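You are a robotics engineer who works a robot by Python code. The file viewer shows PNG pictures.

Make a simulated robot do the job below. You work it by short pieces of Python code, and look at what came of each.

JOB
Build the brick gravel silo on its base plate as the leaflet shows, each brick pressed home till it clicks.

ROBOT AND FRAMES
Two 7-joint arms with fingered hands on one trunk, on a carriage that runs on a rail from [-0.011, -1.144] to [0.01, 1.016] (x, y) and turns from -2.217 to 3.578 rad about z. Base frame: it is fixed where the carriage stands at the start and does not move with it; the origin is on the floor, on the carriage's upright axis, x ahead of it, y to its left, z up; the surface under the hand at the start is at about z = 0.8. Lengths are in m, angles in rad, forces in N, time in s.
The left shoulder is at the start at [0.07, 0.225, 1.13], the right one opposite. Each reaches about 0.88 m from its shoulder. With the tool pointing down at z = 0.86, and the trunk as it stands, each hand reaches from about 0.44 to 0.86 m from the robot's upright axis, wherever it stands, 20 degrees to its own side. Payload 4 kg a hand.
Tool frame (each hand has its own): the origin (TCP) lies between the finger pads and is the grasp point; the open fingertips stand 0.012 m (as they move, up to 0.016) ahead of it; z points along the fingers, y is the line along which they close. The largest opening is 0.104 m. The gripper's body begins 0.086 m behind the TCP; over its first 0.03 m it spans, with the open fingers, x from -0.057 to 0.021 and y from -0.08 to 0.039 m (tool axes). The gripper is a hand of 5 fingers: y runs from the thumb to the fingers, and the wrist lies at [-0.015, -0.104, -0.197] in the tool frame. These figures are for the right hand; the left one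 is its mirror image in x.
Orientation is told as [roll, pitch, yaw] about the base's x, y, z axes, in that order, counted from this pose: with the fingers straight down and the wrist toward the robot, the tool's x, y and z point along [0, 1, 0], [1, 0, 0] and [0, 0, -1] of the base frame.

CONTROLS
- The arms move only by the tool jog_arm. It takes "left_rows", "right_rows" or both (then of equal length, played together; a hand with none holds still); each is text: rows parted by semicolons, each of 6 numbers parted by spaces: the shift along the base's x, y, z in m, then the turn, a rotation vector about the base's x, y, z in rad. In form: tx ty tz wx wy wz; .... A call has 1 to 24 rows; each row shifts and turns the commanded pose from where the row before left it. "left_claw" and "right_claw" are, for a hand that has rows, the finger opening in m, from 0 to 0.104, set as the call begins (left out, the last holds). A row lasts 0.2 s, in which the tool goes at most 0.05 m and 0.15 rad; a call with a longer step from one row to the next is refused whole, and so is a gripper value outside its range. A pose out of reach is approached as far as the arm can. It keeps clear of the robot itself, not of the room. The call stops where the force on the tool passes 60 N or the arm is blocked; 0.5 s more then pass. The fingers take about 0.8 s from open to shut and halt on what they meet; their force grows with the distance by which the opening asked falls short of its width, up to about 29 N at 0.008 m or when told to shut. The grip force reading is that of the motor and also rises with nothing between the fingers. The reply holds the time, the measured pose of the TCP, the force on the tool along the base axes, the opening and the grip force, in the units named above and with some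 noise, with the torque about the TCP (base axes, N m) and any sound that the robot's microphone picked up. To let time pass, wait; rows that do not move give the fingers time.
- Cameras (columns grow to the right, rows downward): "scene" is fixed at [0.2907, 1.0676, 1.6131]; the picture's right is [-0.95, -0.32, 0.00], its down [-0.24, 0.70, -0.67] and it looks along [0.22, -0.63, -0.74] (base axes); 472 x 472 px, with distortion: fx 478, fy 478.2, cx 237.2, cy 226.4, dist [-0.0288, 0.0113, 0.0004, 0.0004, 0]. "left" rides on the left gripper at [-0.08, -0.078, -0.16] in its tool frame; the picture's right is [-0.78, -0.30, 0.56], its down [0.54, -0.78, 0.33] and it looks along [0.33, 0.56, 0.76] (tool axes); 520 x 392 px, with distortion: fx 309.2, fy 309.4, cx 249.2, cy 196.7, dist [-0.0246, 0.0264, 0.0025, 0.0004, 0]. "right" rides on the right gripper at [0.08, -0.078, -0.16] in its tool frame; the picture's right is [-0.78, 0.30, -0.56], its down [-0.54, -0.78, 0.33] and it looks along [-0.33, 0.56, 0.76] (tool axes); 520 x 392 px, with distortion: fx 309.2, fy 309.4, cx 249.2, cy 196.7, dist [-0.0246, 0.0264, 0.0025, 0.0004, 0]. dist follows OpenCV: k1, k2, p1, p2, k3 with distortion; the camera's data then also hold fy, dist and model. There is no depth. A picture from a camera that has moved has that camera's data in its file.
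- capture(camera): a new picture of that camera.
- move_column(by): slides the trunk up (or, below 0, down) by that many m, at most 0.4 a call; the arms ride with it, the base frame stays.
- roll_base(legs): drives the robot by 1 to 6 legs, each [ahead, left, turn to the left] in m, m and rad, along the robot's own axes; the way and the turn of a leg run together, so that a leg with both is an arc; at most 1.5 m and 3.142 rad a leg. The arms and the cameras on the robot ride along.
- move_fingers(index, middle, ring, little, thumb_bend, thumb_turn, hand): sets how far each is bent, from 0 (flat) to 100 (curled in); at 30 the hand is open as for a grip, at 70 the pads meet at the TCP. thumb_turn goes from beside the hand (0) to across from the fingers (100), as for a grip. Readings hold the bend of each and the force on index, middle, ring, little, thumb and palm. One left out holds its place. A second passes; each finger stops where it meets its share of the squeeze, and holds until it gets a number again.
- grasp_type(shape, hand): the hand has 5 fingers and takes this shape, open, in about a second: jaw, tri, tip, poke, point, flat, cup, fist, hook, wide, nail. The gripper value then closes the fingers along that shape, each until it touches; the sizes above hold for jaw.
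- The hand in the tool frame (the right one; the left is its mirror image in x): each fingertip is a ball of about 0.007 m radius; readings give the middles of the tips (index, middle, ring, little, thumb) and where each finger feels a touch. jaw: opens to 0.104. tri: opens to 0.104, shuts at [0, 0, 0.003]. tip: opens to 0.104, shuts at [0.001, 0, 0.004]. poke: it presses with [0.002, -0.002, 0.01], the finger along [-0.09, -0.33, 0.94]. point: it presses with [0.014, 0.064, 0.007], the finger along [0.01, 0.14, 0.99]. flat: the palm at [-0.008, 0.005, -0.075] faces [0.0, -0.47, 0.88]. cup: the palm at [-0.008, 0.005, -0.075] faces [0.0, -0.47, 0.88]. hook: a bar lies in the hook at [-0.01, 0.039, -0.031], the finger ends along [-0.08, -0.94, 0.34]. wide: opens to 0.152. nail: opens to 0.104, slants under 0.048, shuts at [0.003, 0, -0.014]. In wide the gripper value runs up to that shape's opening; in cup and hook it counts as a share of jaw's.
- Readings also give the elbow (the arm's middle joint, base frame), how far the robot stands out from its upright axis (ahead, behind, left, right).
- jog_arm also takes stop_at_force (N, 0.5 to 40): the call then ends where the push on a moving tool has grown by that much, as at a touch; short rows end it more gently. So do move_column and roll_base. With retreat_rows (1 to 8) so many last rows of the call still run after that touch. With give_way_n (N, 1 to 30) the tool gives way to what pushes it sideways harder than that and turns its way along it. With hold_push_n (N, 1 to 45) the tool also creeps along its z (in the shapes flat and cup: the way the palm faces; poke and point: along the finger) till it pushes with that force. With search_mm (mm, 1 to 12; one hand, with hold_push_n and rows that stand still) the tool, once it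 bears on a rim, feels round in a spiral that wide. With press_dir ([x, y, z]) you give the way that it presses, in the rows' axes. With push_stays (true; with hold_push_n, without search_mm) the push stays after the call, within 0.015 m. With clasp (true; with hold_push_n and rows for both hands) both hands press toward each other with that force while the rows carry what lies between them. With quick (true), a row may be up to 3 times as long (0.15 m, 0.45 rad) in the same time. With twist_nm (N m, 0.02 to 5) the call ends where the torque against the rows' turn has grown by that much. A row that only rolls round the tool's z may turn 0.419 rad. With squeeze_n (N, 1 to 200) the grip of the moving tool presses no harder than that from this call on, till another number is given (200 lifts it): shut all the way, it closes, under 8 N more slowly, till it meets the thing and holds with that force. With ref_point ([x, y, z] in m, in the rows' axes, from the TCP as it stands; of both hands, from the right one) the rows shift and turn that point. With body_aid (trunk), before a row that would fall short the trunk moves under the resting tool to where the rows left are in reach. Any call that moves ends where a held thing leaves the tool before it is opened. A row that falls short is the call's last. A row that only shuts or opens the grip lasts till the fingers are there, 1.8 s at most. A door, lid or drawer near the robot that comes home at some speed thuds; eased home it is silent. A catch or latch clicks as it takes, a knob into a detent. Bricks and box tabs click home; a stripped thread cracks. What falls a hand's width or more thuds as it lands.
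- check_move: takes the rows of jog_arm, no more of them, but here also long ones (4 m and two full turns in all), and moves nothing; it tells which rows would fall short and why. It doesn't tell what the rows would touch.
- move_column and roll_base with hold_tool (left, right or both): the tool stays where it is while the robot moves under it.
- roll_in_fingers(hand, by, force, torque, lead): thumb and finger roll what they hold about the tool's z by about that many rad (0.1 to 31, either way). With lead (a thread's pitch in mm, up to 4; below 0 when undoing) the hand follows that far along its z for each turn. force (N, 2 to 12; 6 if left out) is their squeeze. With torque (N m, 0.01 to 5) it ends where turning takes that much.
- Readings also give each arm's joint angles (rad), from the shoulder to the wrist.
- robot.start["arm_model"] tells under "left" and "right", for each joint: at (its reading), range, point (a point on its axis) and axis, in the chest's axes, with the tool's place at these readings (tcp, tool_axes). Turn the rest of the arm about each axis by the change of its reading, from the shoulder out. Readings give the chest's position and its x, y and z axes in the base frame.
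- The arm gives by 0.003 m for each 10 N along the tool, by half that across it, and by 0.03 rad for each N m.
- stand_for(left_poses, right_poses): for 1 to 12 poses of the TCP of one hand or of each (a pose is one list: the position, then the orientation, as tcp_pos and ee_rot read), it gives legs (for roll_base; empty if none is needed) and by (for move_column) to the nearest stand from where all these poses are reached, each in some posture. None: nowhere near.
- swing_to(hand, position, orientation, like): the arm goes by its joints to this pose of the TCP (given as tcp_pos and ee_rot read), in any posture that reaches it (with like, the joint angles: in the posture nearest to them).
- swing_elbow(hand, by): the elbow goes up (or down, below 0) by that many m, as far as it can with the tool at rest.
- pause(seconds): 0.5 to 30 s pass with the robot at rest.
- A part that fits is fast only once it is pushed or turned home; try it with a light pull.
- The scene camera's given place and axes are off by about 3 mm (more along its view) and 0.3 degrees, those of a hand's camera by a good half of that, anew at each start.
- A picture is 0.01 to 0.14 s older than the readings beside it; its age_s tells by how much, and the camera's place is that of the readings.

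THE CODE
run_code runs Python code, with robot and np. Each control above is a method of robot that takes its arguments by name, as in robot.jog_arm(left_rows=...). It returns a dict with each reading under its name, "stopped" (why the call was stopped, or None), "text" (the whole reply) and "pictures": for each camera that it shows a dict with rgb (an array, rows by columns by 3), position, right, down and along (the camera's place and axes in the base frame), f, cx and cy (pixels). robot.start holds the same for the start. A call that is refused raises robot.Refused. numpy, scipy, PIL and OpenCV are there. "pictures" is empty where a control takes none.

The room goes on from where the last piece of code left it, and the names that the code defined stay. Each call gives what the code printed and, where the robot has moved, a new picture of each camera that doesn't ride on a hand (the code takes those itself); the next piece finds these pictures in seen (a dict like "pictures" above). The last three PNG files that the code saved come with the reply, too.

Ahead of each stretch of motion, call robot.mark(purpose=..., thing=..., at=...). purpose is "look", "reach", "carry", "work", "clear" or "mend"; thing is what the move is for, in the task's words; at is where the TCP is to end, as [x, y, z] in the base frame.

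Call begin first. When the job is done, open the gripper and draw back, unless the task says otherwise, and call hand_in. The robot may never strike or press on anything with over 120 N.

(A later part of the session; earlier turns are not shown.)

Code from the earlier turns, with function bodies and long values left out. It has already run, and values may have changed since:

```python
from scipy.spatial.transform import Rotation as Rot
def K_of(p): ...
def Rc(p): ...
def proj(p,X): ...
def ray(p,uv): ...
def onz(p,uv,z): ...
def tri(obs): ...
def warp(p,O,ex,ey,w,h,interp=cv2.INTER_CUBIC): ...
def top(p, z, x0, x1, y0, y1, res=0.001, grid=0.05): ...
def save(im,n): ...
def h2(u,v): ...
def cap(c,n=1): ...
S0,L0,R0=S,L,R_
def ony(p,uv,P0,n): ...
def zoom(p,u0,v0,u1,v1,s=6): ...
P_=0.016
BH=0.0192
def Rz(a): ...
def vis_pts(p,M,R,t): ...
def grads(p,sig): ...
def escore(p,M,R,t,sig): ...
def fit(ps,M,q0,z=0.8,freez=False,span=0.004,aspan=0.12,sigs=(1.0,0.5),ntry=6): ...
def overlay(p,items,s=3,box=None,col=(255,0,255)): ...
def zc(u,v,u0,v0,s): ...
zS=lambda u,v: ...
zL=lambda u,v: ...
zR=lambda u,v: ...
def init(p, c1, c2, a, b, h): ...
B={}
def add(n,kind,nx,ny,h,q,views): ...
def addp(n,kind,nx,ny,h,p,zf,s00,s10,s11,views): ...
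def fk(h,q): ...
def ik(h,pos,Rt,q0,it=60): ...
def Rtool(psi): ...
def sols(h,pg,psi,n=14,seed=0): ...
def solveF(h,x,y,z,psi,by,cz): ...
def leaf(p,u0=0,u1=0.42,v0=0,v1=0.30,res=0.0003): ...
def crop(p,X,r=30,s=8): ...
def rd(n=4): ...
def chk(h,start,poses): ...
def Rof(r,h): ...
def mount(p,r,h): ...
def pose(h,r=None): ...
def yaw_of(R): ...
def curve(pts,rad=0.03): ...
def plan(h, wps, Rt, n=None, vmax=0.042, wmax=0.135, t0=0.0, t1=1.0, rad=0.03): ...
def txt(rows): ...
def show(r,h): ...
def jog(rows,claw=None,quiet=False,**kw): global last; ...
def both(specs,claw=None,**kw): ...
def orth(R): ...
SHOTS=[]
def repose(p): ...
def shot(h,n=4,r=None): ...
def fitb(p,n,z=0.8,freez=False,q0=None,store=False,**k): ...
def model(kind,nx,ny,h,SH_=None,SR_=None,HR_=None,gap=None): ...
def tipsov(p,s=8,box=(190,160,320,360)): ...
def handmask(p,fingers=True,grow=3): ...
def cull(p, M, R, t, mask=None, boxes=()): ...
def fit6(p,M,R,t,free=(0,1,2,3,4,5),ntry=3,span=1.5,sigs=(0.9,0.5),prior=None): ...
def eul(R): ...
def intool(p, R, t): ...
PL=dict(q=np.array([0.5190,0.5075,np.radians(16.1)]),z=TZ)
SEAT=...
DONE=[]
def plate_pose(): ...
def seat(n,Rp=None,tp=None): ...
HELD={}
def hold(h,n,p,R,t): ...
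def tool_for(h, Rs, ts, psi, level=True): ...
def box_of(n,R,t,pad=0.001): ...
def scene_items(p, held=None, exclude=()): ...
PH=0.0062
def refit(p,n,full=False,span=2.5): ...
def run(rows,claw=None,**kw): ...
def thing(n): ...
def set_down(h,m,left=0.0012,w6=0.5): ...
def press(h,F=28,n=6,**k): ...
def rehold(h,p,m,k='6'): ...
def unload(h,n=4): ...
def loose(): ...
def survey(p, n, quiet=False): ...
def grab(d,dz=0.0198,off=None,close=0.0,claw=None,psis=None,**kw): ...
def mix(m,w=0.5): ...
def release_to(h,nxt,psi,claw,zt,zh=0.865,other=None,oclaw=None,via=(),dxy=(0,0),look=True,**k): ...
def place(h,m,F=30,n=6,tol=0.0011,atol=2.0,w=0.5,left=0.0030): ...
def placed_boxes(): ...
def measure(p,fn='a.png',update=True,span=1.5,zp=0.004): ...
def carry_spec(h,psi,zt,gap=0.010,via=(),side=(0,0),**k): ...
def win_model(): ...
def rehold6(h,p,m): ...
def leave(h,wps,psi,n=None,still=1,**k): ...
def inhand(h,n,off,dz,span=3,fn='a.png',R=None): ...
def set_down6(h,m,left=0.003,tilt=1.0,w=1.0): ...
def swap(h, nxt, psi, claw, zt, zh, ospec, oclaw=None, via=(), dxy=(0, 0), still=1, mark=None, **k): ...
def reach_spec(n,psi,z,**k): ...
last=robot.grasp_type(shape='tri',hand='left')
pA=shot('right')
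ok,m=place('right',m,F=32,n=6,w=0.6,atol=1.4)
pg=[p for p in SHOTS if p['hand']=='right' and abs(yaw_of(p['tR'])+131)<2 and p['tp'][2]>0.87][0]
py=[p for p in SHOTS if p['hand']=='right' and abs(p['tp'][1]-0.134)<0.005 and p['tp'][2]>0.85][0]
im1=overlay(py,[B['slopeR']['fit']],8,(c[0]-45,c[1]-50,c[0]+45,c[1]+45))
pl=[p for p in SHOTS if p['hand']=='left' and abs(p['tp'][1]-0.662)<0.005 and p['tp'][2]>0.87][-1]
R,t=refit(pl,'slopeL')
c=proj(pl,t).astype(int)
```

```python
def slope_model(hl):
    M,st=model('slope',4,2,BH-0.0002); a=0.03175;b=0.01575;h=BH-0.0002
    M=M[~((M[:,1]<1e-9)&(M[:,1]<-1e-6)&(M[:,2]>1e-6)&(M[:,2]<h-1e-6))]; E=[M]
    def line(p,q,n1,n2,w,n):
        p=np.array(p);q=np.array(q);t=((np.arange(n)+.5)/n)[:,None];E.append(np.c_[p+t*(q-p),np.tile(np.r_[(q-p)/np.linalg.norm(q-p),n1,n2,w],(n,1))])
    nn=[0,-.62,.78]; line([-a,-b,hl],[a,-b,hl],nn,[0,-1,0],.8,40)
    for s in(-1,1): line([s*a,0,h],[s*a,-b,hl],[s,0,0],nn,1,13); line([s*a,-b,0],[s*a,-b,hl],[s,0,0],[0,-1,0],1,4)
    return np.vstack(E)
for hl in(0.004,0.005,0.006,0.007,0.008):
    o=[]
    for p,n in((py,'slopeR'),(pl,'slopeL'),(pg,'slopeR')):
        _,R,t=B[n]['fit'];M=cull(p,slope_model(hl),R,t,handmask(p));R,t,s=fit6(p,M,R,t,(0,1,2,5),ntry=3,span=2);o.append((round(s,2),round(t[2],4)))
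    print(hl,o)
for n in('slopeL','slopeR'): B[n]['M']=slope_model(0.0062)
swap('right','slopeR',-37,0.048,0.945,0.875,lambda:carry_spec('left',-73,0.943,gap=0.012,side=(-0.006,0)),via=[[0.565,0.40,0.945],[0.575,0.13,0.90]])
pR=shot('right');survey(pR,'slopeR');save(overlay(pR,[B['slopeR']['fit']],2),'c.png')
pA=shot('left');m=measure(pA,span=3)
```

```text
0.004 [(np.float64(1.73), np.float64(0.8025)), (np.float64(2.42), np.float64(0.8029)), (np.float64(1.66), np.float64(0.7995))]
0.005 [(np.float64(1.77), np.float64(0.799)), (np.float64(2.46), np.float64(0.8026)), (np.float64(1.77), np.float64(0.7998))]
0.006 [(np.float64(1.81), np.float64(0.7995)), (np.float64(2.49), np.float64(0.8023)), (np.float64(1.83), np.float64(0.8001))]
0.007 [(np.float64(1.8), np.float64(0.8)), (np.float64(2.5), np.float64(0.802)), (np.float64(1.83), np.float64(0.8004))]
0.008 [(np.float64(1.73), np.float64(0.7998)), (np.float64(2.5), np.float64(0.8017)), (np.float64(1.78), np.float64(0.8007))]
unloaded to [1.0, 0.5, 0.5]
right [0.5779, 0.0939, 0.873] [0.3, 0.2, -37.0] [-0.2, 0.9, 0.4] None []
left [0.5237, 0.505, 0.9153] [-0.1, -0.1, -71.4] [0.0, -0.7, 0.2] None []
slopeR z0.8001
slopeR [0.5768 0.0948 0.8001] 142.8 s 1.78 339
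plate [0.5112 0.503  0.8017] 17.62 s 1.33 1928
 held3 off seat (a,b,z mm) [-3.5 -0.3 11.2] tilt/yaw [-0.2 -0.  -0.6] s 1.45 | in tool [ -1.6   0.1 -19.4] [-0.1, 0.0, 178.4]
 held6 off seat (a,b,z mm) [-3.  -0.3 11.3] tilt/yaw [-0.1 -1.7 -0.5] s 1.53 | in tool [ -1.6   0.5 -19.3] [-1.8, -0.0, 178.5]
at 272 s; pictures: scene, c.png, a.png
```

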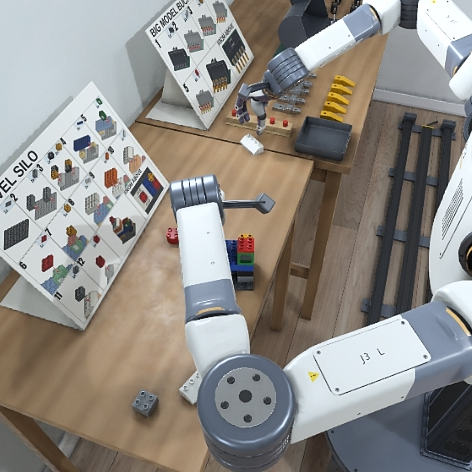

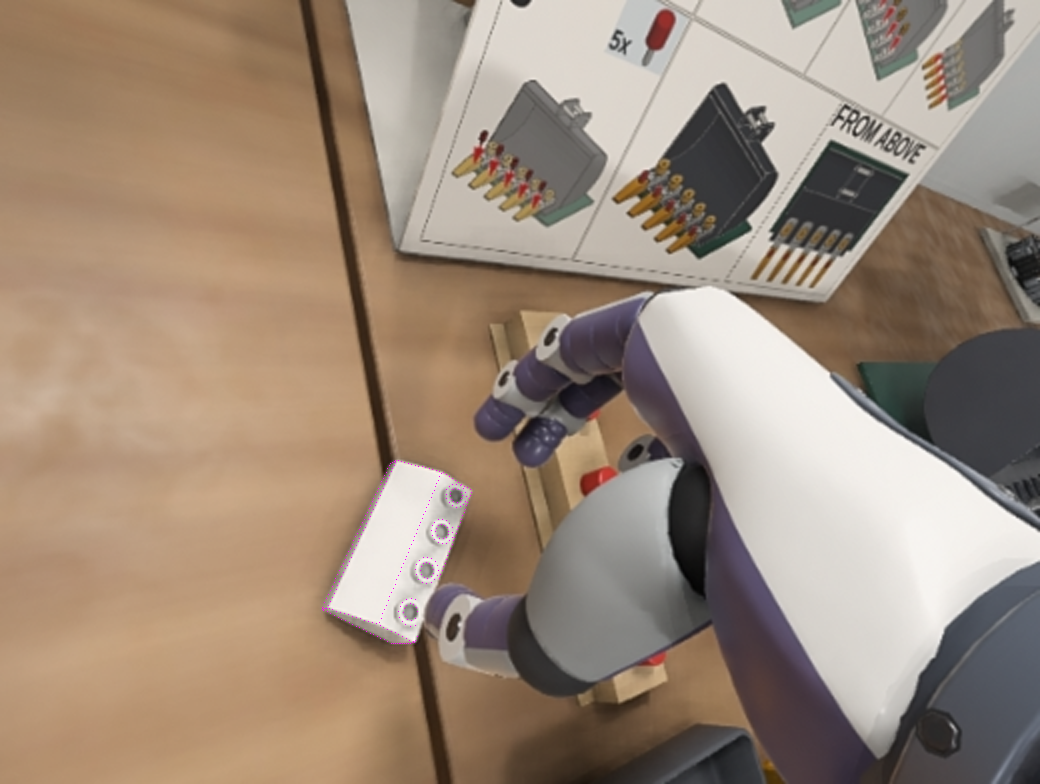

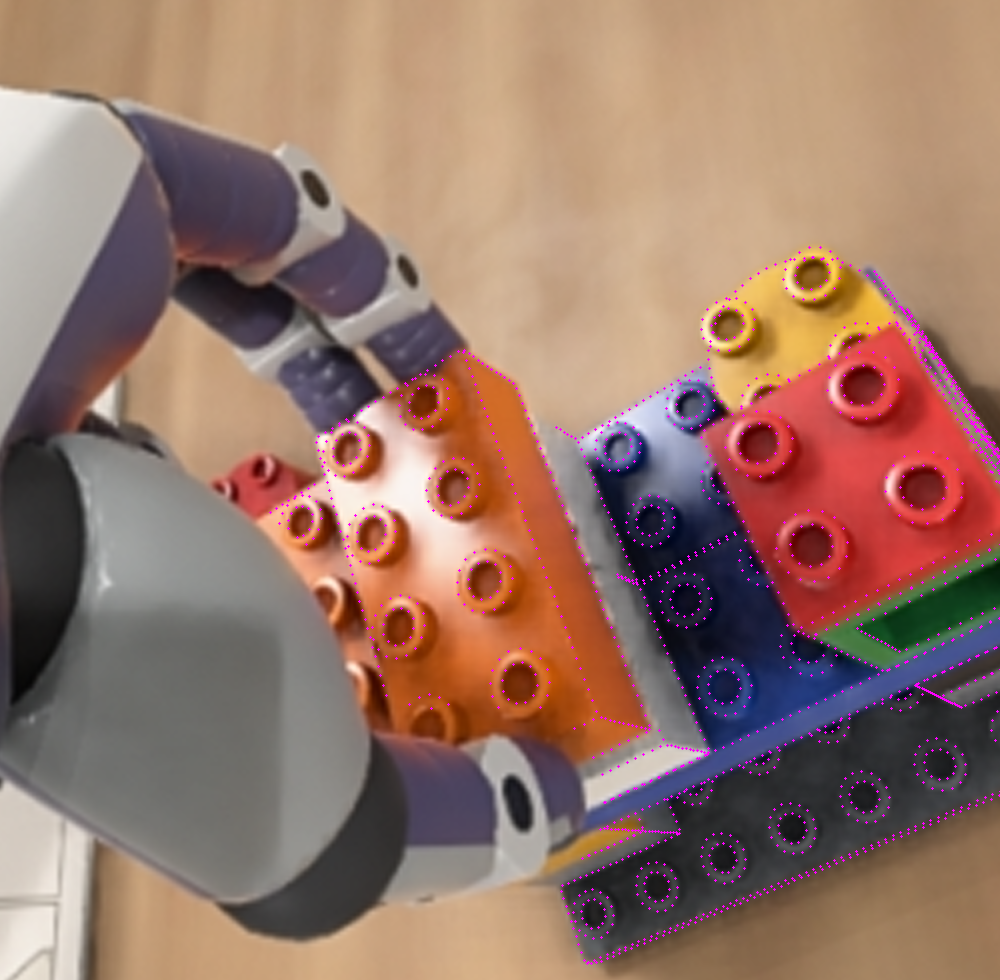

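```python
ok,m=place('left',m,F=32,n=6,w=0.7,atol=1.4)
```

```text
[left] t=273.0 stop=None pos=[0.525, 0.5071, 0.9066] rot=[ -0.1  -0.3 -70.9] F=[-0.4, 0.2, 0.0] M=[0.0, 0.01, -0.04] gap=0.049 grip=29.0 ff=[15.7, 13.4, 0.1, 0.0, 29.1, 0.0]
   tips [[-9.3, 33.3, 4.1], [8.9, 34.3, 3.8], [1.0, -37.4, 3.2]] q [1.506, 0.745, -1.557, 1.826, 1.635, -0.913, -0.194]
   >> left_touch: [[-0.0085, 0.0305, 0.0045], [0.0089, 0.0292, 0.0033], -, -, [0.0, -0.0344, 0.0027]] | left joints allow a turn about the tool's z of: [2.793, -2.967]
plate [0.5098 0.5039 0.8009] 17.59 s 1.35 1876
 held3 off seat (a,b,z mm) [-0.5 -0.   3.3] tilt/yaw [-0.3 -0.  -0.2] s 1.41 | in tool [ -1.6   0.  -19.4] [-0.1, 0.0, 178.3]
 held6 off seat (a,b,z mm) [-0.1 -0.1  3.3] tilt/yaw [-0.3 -1.4 -0.1] s 1.46 | in tool [ -1.5   0.5 -19.4] [-1.5, 0.0, 178.4]
[left] t=274.4 stop=None pos=[0.5272, 0.5053, 0.8998] rot=[  0.7  -0.5 -70.6] F=[-0.4, 2.0, 27.5] M=[0.16, 0.08, 0.06] gap=0.0497 grip=28.8 ff=[16.1, 13.7, 0.0, 0.0, 32.8, 0.0]
   tips [[-9.5, 32.0, 2.5], [8.3, 33.0, 2.7], [1.1, -40.4, 3.1]] q [1.489, 0.74, -1.56, 1.822, 1.607, -0.895, -0.188]
   >> left_mean force: [-0.23, 2.24, 17.08] | left_touch: [[-0.0083, 0.0282, 0.0036], [0.0081, 0.0294, 0.0025], -, -, [0.0004, -0.0356, 0.0038]] | right_mean force: [-0.05, -0.01, 0.02] | left joints allow a turn about the tool's z of: [2.793, -2.967] | heard: click
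CLICK
plate [0.5109 0.5038 0.801 ] 17.51 s 1.34 1919
 held3 off seat (a,b,z mm) [ 2.  -2.  -3.6] tilt/yaw [-0.5 -0.8 -0.5] s 1.54 | in tool [ -1.6   1.8 -19.4] [-0.1, 0.1, 177.7]
 held6 off seat (a,b,z mm) [ 1.1 -1.3 -2.2] tilt/yaw [-0.8 -0.6 -0.4] s 1.62 | in tool [ -2.2   1.  -18. ] [0.1, 0.4, 177.7]
at 274 s; pictures: scene, a.png
```

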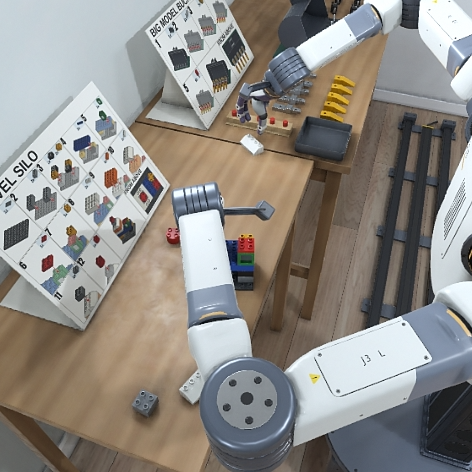

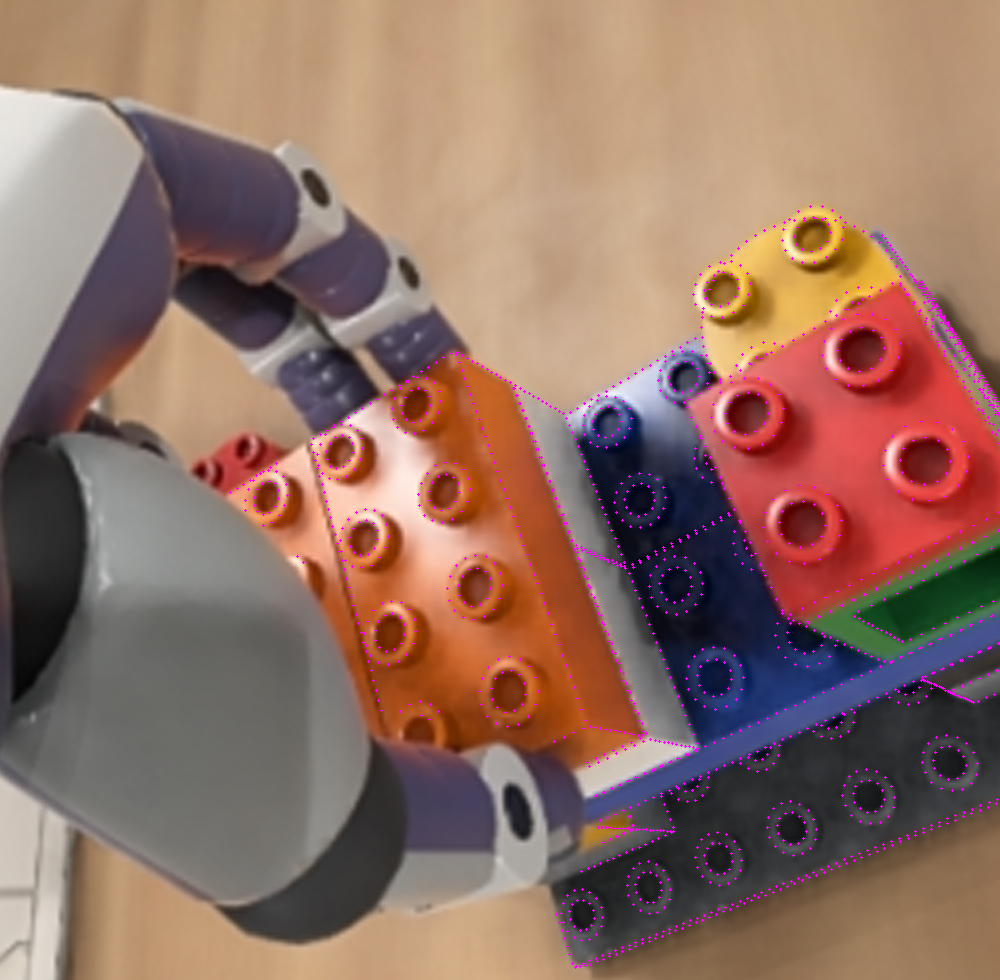

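```python
pL=release_to('left','slopeL',-111.2,0.080,0.940,zh=0.875,via=[[0.50,0.62,0.94]])
pR=shot('right');survey(pR,'slopeR')
grab({'right':'slopeR','left':'slopeL'},dz=0.0147,claw={'left':0.080,'right':0.080},off={'right':[0,0.002,0],'left':[0,0.002,0]})
for h in HELD: print(h,[l for l in last['text'].split('\n') if l.startswith(h+'_touch')])
for h,psi in(('right',-73),('left',-73)): Rt,tt=tool_for(h,*seat(HELD[h]['n']),psi); print(h,yaw_of(Rt),tt)
```

```text
unloaded to [0.0, -1.6, 2.0]
left [0.4634, 0.7534, 0.872] [-1.00e-01  1.00e-01 -1.11e+02] [0.0, 0.3, -1.0] None []
slopeL z0.8012
slopeL [0.4647 0.7518 0.801 ] -111.08 s 1.82 346
slopeR z0.8019
slopeR [0.5774 0.0943 0.8016] 142.99 s 1.79 335
right at [0.5752, 0.0906, 0.8135] F [-0.4, 0.3, 0.5] [0.1, 0.0, 0.1, 0.1, 0.0, 0.1] None
left at [0.4679, 0.7511, 0.8171] F [0.1, -0.9, 1.2] [0.0, 0.0, 0.1, 0.2, 0.1, 0.0] None
right gap 0.0507 ff [15.2, 13.9, 0.0, 0.0, 29.1, 0.1] tips [[9.5, 37.1, 4.7], [-8.6, 37.2, 3.6], [0.3, -35.9, 2.7]]
slopeR in tool [  1.1   2.7 -14.7] [ -0.34  -0.   179.71] 1.61 | 6dof [  1.5   2.7 -14.8] [  -0.67    1.1  -179.85] 1.64
left gap 0.0515 ff [14.7, 13.6, 0.0, 0.0, 28.4, 0.1] tips [[-8.2, 35.7, 4.4], [8.6, 35.3, 3.9], [-0.4, -37.0, 3.6]]
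slopeL in tool [ -1.5  -3.5 -14.7] [ 0.   -0.11 -0.09] 1.61 | 6dof [ -0.4  -2.5 -16.9] [ 0.3  -0.65 -0.5 ] 1.74
right ['right_touch: [[0.0083, 0.033, 0.0039], [-0.0097, 0.0337, 0.0038], -, -, [-0.0002, -0.0305, 0.0033]]']
left ['left_touch: [[-0.0077, 0.0305, 0.0043], [0.0094, 0.0311, 0.0032], -, -, [-0.0003, -0.0331, 0.0028]]']
right -72.19854890636057 [0.55376789 0.51840856 0.91784409]
left -72.40490582592211 [0.53001544 0.50817021 0.91786328]
at 282 s; pictures: scene, c.png, b.png
```

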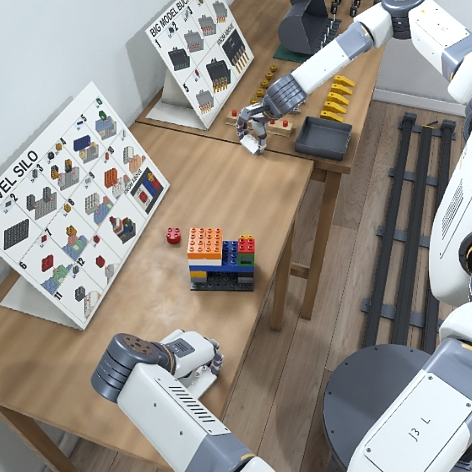

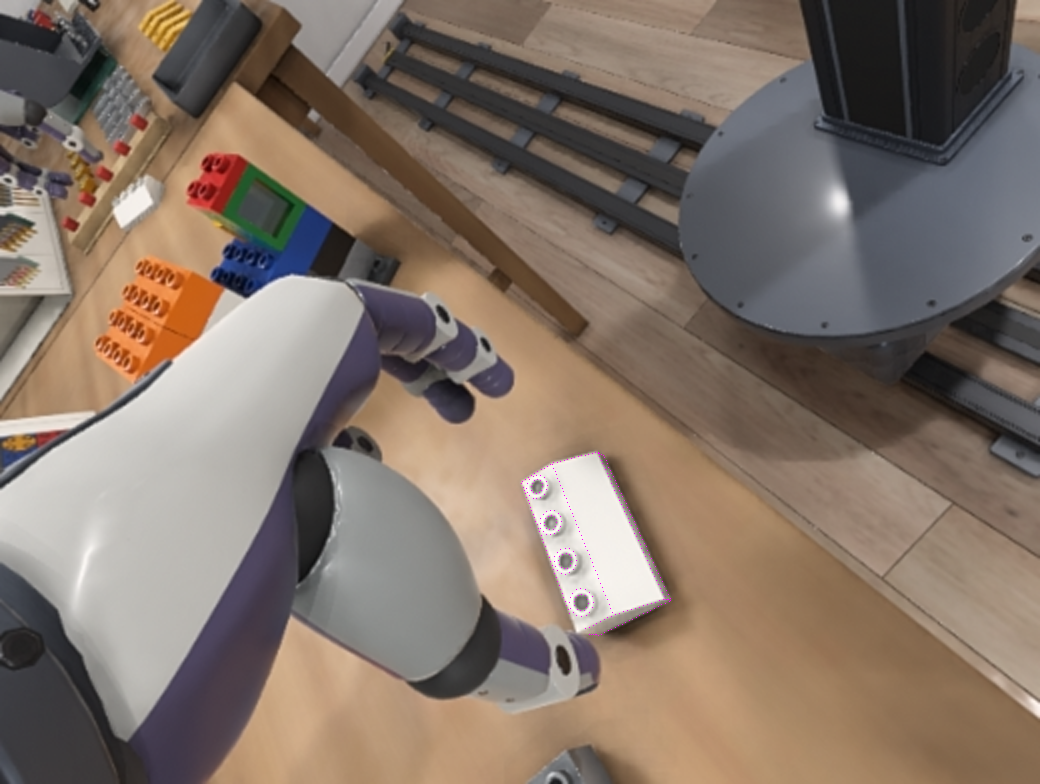

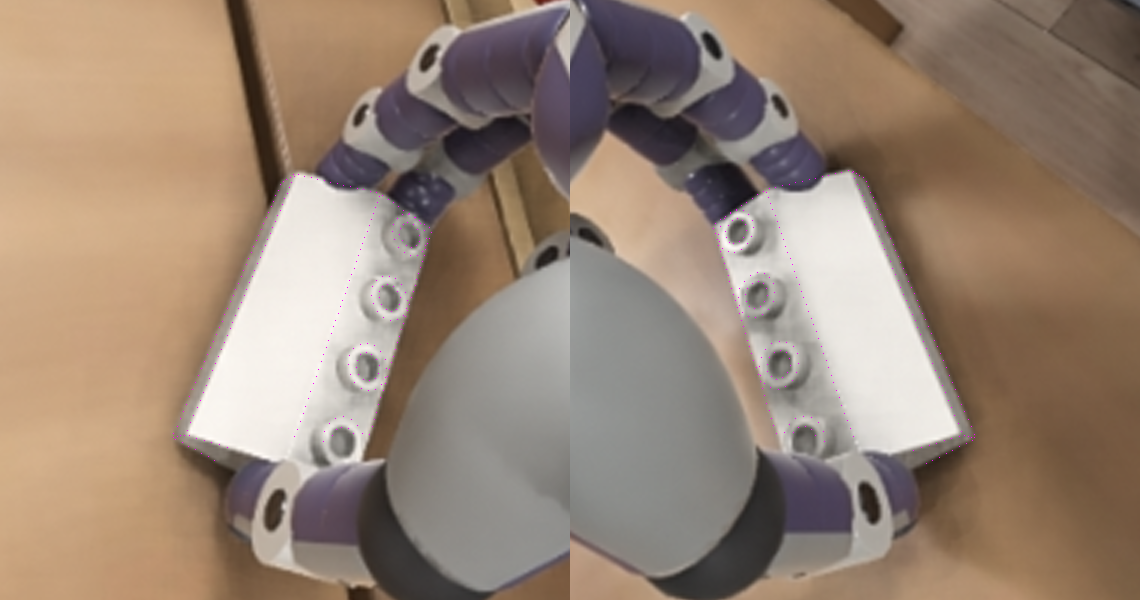

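```python
both({'right':carry_spec('right',-73,0.942,gap=0.012)})
pA=shot('right');m=measure(pA,span=3)
```

```text
[right] t=285.6 stop=None pos=[0.553, 0.5203, 0.9318] rot=[  0.   -0.2 -71.8] F=[0.0, 0.1, 0.1] M=[0.03, -0.01, -0.01] gap=0.0503 grip=29.2 ff=[15.0, 13.8, 0.0, 0.1, 28.9, 0.1]
   tips [[9.7, 36.1, 3.4], [-9.1, 36.0, 3.8], [0.3, -35.9, 2.7]] q [1.721, -0.236, -1.782, 1.084, -1.703, 1.957, -0.653]
   >> left_touch: [[-0.0079, 0.0314, 0.0037], [0.0101, 0.0305, 0.0036], -, -, [0.0012, -0.0328, 0.0036]] | right_touch: [[0.0096, 0.033, 0.0043], [-0.0087, 0.0321, 0.0039], -, -, [0.0004, -0.0306, 0.0035]] | right joints allow a turn about the tool's z of: [0.349, -2.269]
plate [0.5097 0.5057 0.8011] 17.58 s 1.46 1812
 held3 off seat (a,b,z mm) [ 0.7 -0.3 13.8] tilt/yaw [-0.2 -0.3  0.1] s 1.65 | in tool [  1.1   3.  -14.7] [-0.3, -0.0, 179.6]
 held6 off seat (a,b,z mm) [ 1.  -0.1 14.4] tilt/yaw [-0.8 -0.2  0.2] s 1.68 | in tool [  0.9   3.3 -14.1] [-0.2, 0.6, 179.7]
at 286 s; pictures: scene, a.png
```

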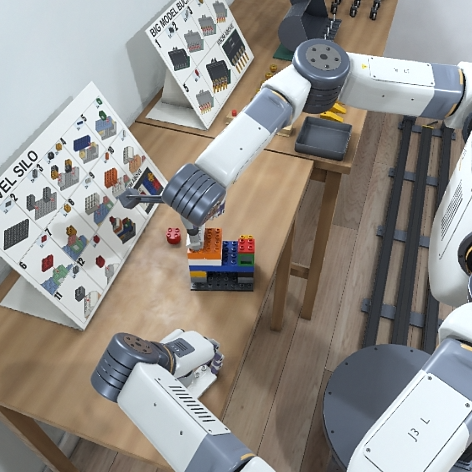

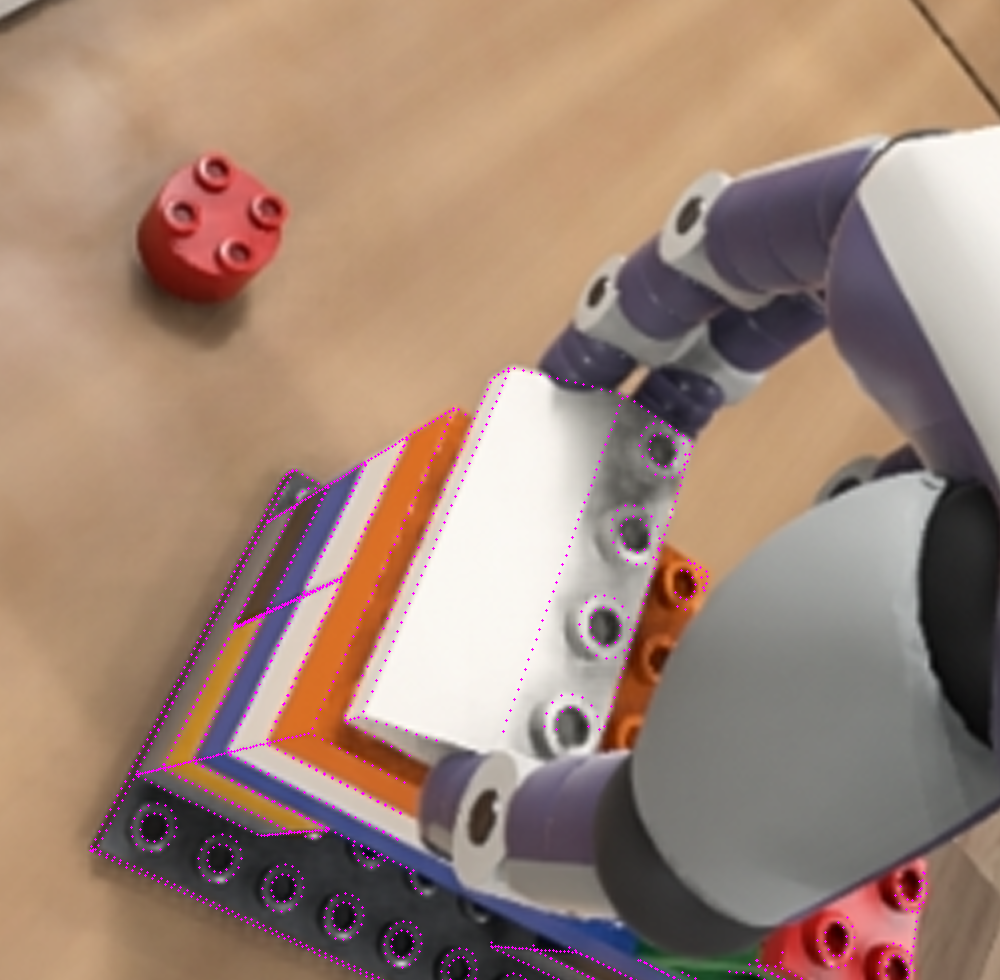

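```python
_fit6=fit6
def measure(p,fn='a.png',update=True,span=1.5,zp=0.004):
    h=p['hand'];Hd=HELD[h];n=Hd['n'];Rb=p['tR']@Hd['R'];tb=p['tp']+p['tR']@Hd['t']
    Mp=scene_items(p,(n,Rb,tb)); Rp,tp,sp=fit6(p,Mp,*plate_pose(),(0,1,2,5),span=span,ntry=4)
    if update: PL['q']=np.array([tp[0],tp[1],np.radians(eul(Rp)[2])]);PL['z']=tp[2]
    # refit about the seat with tilt free, the upper layers weighted most
    c=np.array([SEAT[n][0]*P_,SEAT[n][1]*P_,PH+SEAT[n][2]]); M2=Mp.copy(); M2[:,:3]-=c; M2[:,12]*=np.exp(-np.linalg.norm(M2[:,:3],axis=1)/0.08)
    Rp,tc,sp=fit6(p,M2,Rp,tp+Rp@c,ntry=2,span=.5,prior=[0,0,.002,.02,.02,0]); tp=tc-Rp@c
    bx=[b for b,k in zip(placed_boxes(),DONE) if SEAT[k][2]+B[k]['h']>SEAT[n][2]+0.002]
    Mc=cull(p,B[n]['M'],Rb,tb,handmask(p,False),bx)
    R3,t3,s3=fit6(p,Mc,Rb,tb,(0,1,5),span=1.5,ntry=4)
    R6,t6,s6=fit6(p,Mc,R3,t3,ntry=2,span=.7,prior=[0,0,zp,.002,.002,0])
    Rs,ts=seat(n,Rp,tp); b=B[n]; step=360 if b['kind']=='slope' else 90 if b['nx']==b['ny'] else 180
    print('plate',np.round(tp,4),eul(Rp),'s',round(sp,2),len(Mp))
    out={}
    for k,(R,t,s) in{'3':(R3,t3,s3),'6':(R6,t6,s6)}.items():
        ang=Rot.from_matrix(Rp.T@R@Rz(-np.radians(SEAT[n][3]+(round((eul(Rp.T@R)[2]-SEAT[n][3])/step)*step)))).as_rotvec()
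        a,bb=intool(p,R,t); print(f' held{k} off seat (a,b,z mm)',np.round(Rp.T@(t-ts)*1e3,1),'tilt/yaw',np.round(np.degrees(ang),1),'s',round(s,2),'| in tool',np.round(bb*1e3,1),np.round(eul(a),1).tolist())
        out[k]=(ts-t,-Rp@ang,R,t)
    c=proj(p,tb); save(overlay(p,[(Mc,R6,t6),(Mp,Rp,tp)],4,(max(0,c[0]-125),max(0,c[1]-135),c[0]+125,c[1]+120)),fn)
    if sp<0.9 or s3<0.8: raise Exception('poor fit')
    return out
m=measure(pA,span=1)
ok,m=place('right',m,F=32,n=6,w=0.6,atol=1.4)
```

```text
plate [0.5099 0.5058 0.8011] [ 0.06 -0.18 17.61] s 1.53 1872
 held3 off seat (a,b,z mm) [ 0.9 -0.3 13.7] tilt/yaw [-0.3 -0.2  0.1] s 1.65 | in tool [  1.1   3.  -14.7] [-0.3, -0.0, 179.6]
 held6 off seat (a,b,z mm) [ 1.2 -0.1 14.2] tilt/yaw [-0.8  0.   0.2] s 1.68 | in tool [  0.9   3.3 -14.1] [-0.2, 0.6, 179.7]
[right] t=286.7 stop=None pos=[0.5523, 0.5205, 0.9212] rot=[  0.1  -0.2 -72.5] F=[0.9, -0.5, 3.6] M=[-0.01, 0.03, -0.05] gap=0.0501 grip=29.0 ff=[14.9, 14.4, 0.0, 0.0, 29.1, 0.1]
   tips [[9.7, 36.1, 3.4], [-9.1, 37.1, 3.7], [-1.3, -35.2, 2.9]] q [1.703, -0.239, -1.792, 1.077, -1.709, 1.946, -0.639]
   >> left_touch: [[-0.0081, 0.0314, 0.0038], [0.0093, 0.0302, 0.0039], -, -, [0.0014, -0.0331, 0.0031]] | right_touch: [[0.0088, 0.0323, 0.0043], [-0.0091, 0.0329, 0.004], -, -, [-0.0008, -0.0315, 0.0037]] | right joints allow a turn about the tool's z of: [0.349, -2.269]
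plate [0.5093 0.5057 0.8006] [ 0.03 -0.14 17.52] s 1.55 1801
 held3 off seat (a,b,z mm) [0.3 0.  3.6] tilt/yaw [-0.3 -0.3  0.6] s 1.64 | in tool [  1.1   2.5 -14.7] [-0.4, -0.0, -179.4]
 held6 off seat (a,b,z mm) [0.6 0.1 4.1] tilt/yaw [-0.9 -0.6  0.7] s 1.68 | in tool [  1.1   2.8 -14.2] [-0.6, 0.6, -179.2]
[right] t=288.2 stop=None pos=[0.5531, 0.5186, 0.9149] rot=[  0.6  -0.2 -72.7] F=[1.2, -0.2, 29.7] M=[0.03, 0.04, -0.02] gap=0.0504 grip=29.1 ff=[15.3, 15.8, 0.0, 0.1, 30.3, 0.0]
   tips [[9.7, 36.1, 3.4], [-8.5, 36.0, 3.1], [-1.0, -35.8, 2.6]] q [1.691, -0.241, -1.801, 1.075, -1.721, 1.934, -0.63]
   >> left_mean force: [0.05, 0.1, -0.17] | left_touch: [[-0.0073, 0.0307, 0.003], [0.0087, 0.0312, 0.004], -, -, [-0.0004, -0.0334, 0.0038]] | right_mean force: [0.8, -0.07, 20.18] | right_touch: [[0.0085, 0.032, 0.004], [-0.0087, 0.0322, 0.004], -, -, [-0.0013, -0.0327, 0.0035]] | right joints allow a turn about the tool's z of: [0.349, -2.269] | heard: click
CLICK
plate [0.51   0.5043 0.8004] [ 0.19  0.04 17.93] s 1.56 1821
 held3 off seat (a,b,z mm) [-0.7 -1.2 -2.3] tilt/yaw [-0.4 -1.   0.7] s 1.47 | in tool [  1.8   1.8 -14.7] [-0.4, -0.0, -178.7]
 held6 off seat (a,b,z mm) [ 0.2 -0.2 -0.1] tilt/yaw [-0.6 -0.5  0.3] s 1.62 | in tool [  0.8   2.8 -12.5] [0.2, 0.2, -179.0]
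at 288 s; pictures: scene, a.png
```

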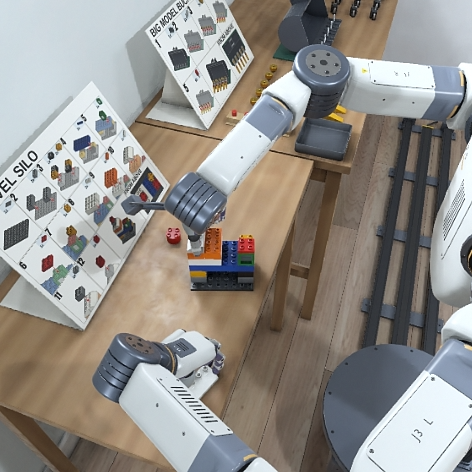

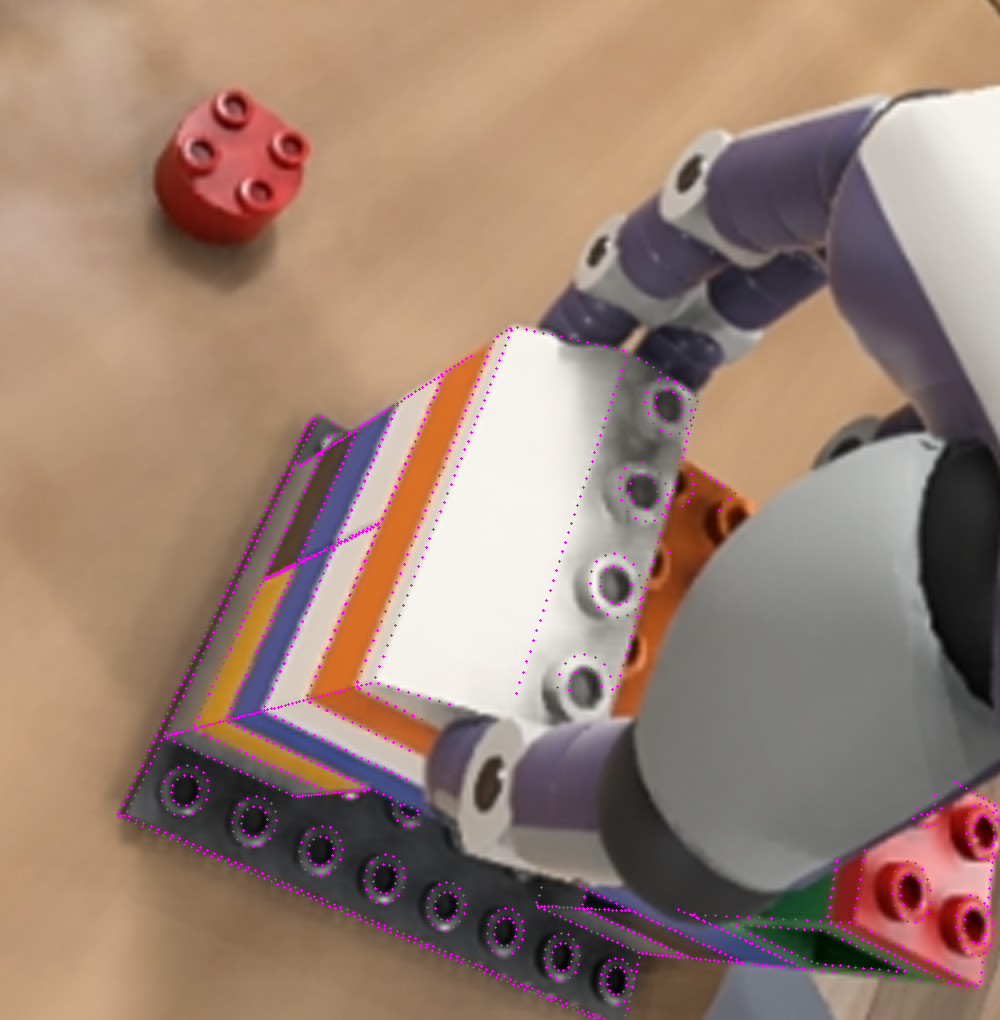

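```python
pR=release_to('right','rround',30,0.078,0.955,zh=0.952,look=True)
print(chk('right',[*last['right_tcp_pos'],30],[(.645,.4525,.82,30),(.645,.4525,.88,30),(.62,.30,.97,30),(.54,.514,.99,33),(.54,.514,.955,33)]).split('\n')[0])
```

```text
unloaded to [0.3, 0.4, 0.7]
right [0.6442, 0.4524, 0.9567] [ 0.1  0.1 30. ] [0.5, -0.7, -0.3] None []
plate [0.51   0.5048 0.8012] 18.33
rround [0.6435 0.4532 0.801 ] 15.07 s 1.35 199
every row is in reach
at 295 s; pictures: scene, c.png
```

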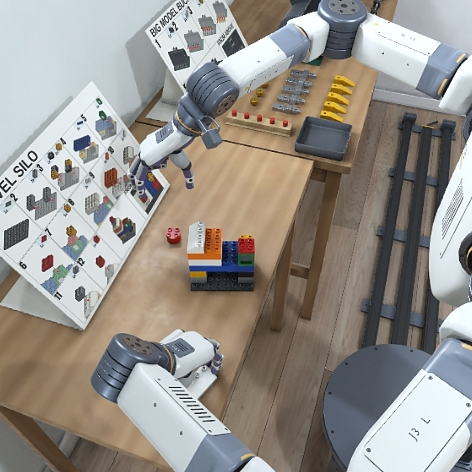

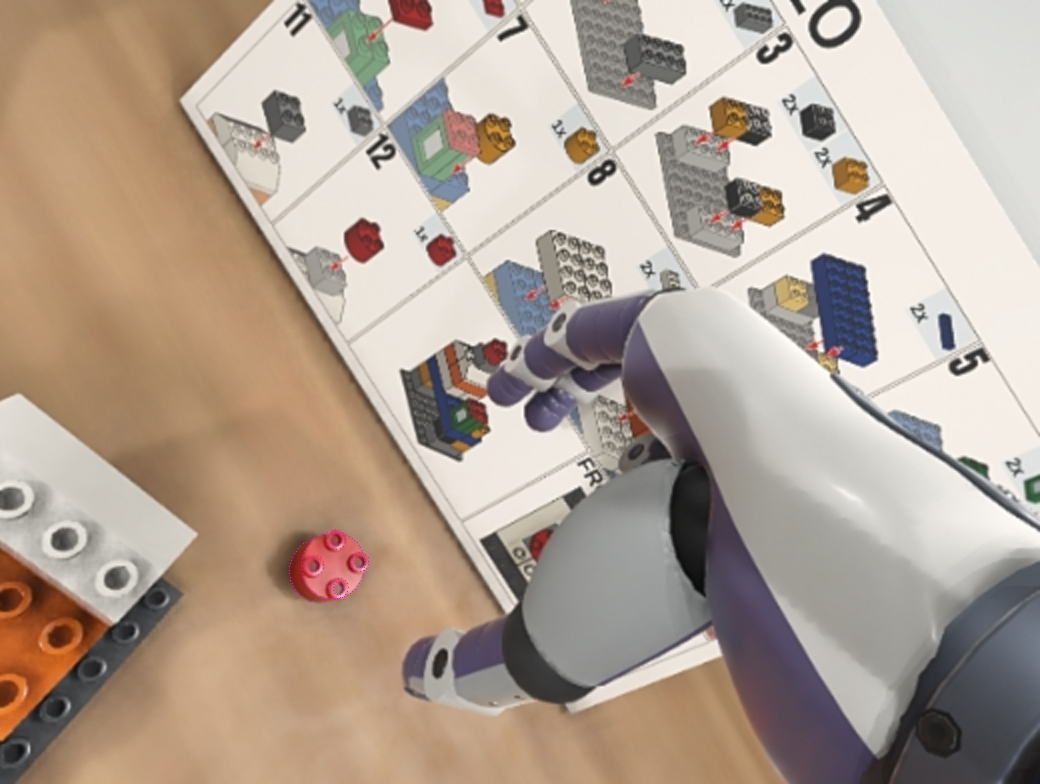

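```python
print(pose('left'),pose('right'))
print(HELD)
print(DONE)
print({k:SEAT[k] for k in ['slopeL','slopeR','grey22','rround']})
```

```text
(array([0.4695, 0.7516, 0.817 ]), array([[ 9.30433003e-01, -3.66461308e-01,  7.32923593e-04],
       [-3.66462041e-01, -9.30431142e-01,  1.86086476e-03],
       [-1.08420217e-19, -1.99999867e-03, -9.99998000e-01]])) (array([0.6442, 0.4524, 0.9567]), array([[-4.99480239e-01,  8.66324203e-01, -1.36580533e-03],
       [ 8.66324703e-01,  4.99481106e-01,  3.66843469e-04],
       [ 9.99999333e-04, -9.99999833e-04, -9.99999000e-01]]))
{'left': {'n': 'slopeL', 'R': array([[-1.48517297e-03,  9.99998897e-01, -1.08420217e-19],
       [ 9.99996897e-01,  1.48517000e-03, -1.99999867e-03],
       [-1.99999646e-03, -2.97034395e-06, -9.99998000e-01]]), 't': array([-0.00353388, -0.00153472,  0.0147031 ])}}
['greyR', 'greyL', 'yellowL', 'blackL', 'yellowR', 'blackR', 'blueR', 'blueL', 'greenR', 'greenL', 'redP', 'yround', 'whiteL', 'whiteR', 'orangeR', 'orangeL', 'slopeR']
{'slopeL': (1, 0, 0.09599999999999999, -90), 'slopeR': (3, 0, 0.09599999999999999, 90), 'grey22': (2, 0, 0.1152, 0), 'rround': (2, 0, 0.1344, 0)}
at 295 s; pictures: none, as the robot has not moved
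```

```python
pR=shot('right'); pL=shot('left'); ps=cap('scene',4)
from PIL import Image
Image.fromarray(np.asarray(pR['rgb']).astype(np.uint8)).resize((1040,784)).save('r.png')
Image.fromarray(np.asarray(pL['rgb']).astype(np.uint8)).resize((1040,784)).save('l.png')
Image.fromarray(np.asarray(ps['rgb']).astype(np.uint8)).resize((944,944)).save('s.png')
```

```text
at 295 s; pictures: r.png, l.png, s.png
```

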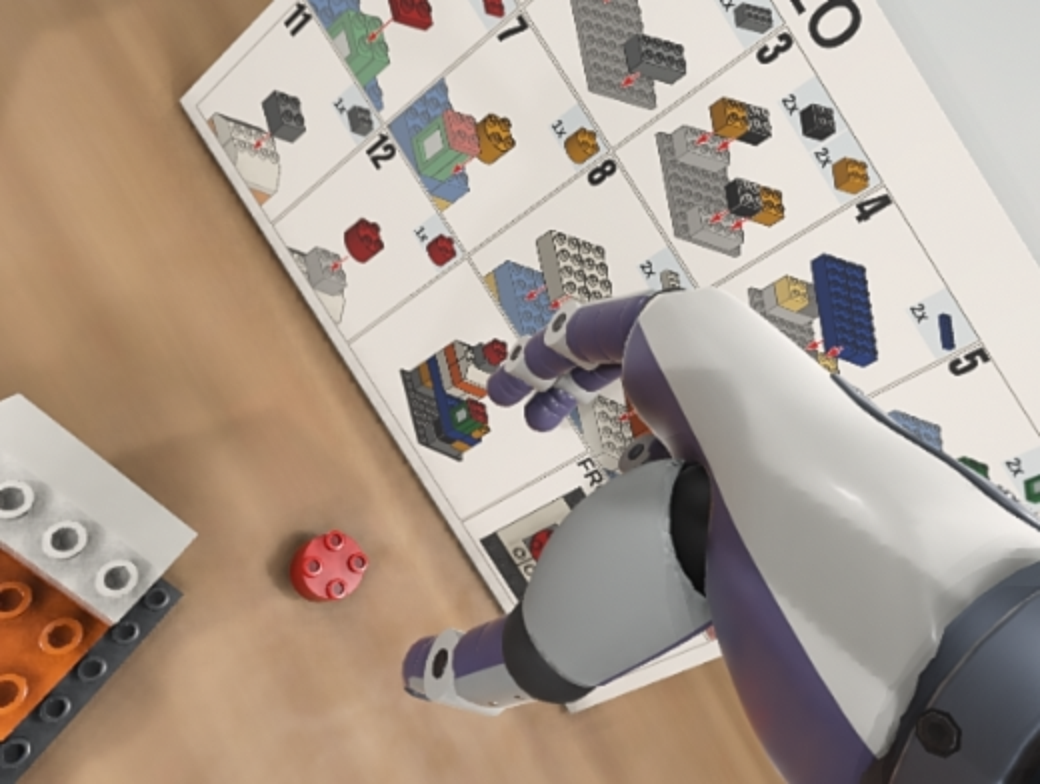

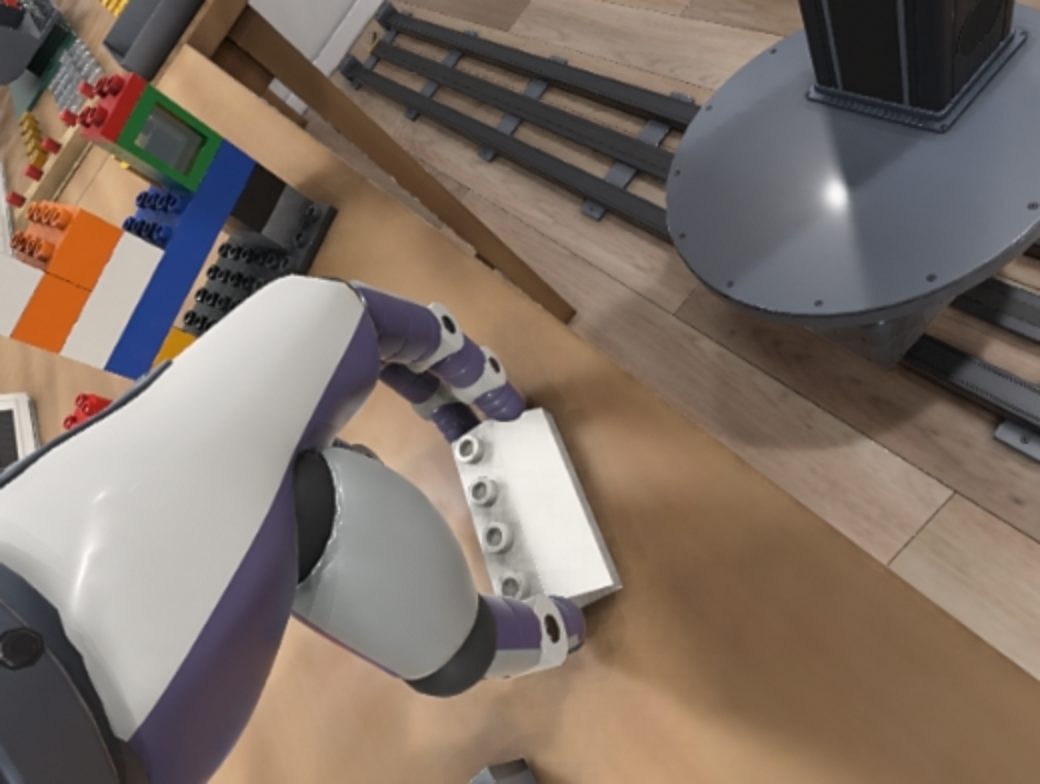

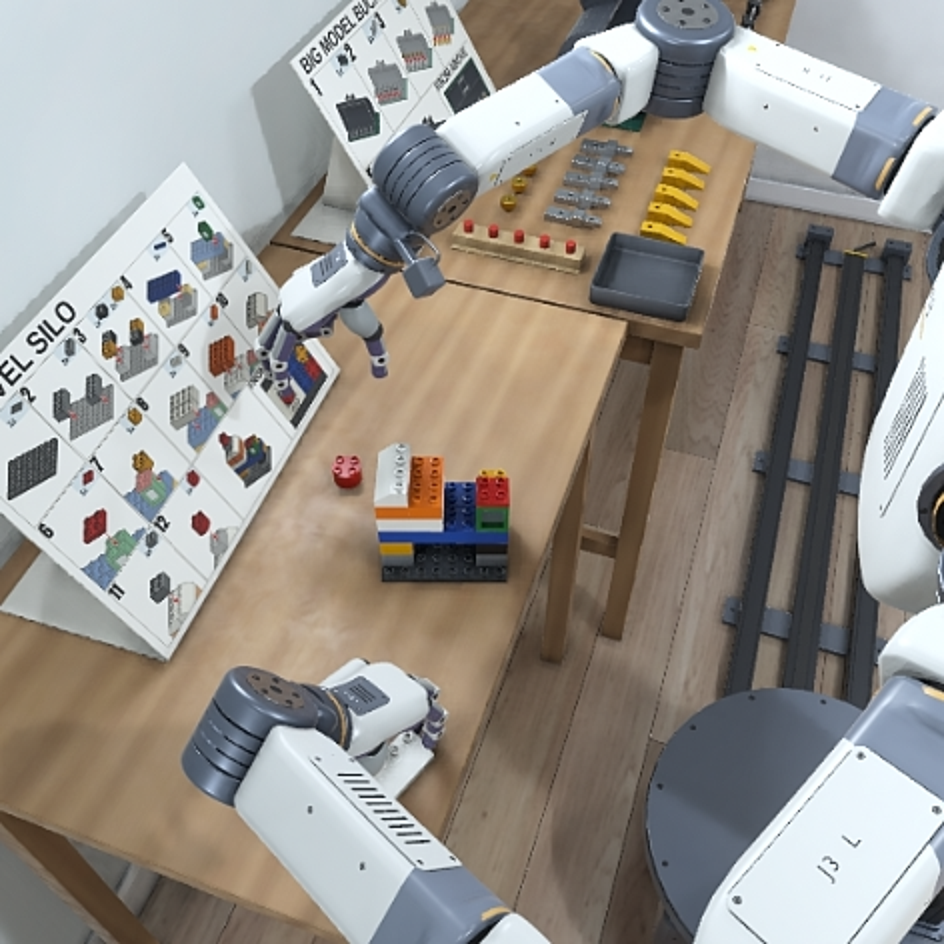

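```python
survey(pR,'rround')
grab({'right':'rround'},dz=0.0196,claw={'right':0.050},psis={'right':30})
```

```text
plate [0.51   0.5048 0.8011] 18.32
rround [0.6435 0.4531 0.801 ] 15.08 s 1.33 199
right at [0.6436, 0.4539, 0.8195] F [-0.2, -0.8, 0.0] [0.1, 0.0, 0.0, 0.0, 0.1, 0.0] None
right gap 0.021 ff [14.3, 15.4, 0.0, 0.1, 27.6, 0.0] tips [[7.7, 19.6, 3.6], [-9.2, 18.2, 4.6], [1.3, -20.4, 2.8]]
rround in tool [  1.    0.1 -19.6] [ -0.1   -0.27 -16.76] 1.21 | 6dof [  1.   -0.7 -20. ] [ -1.75  -0.13 -17.43] 1.25
at 299 s; pictures: scene, b.png
```

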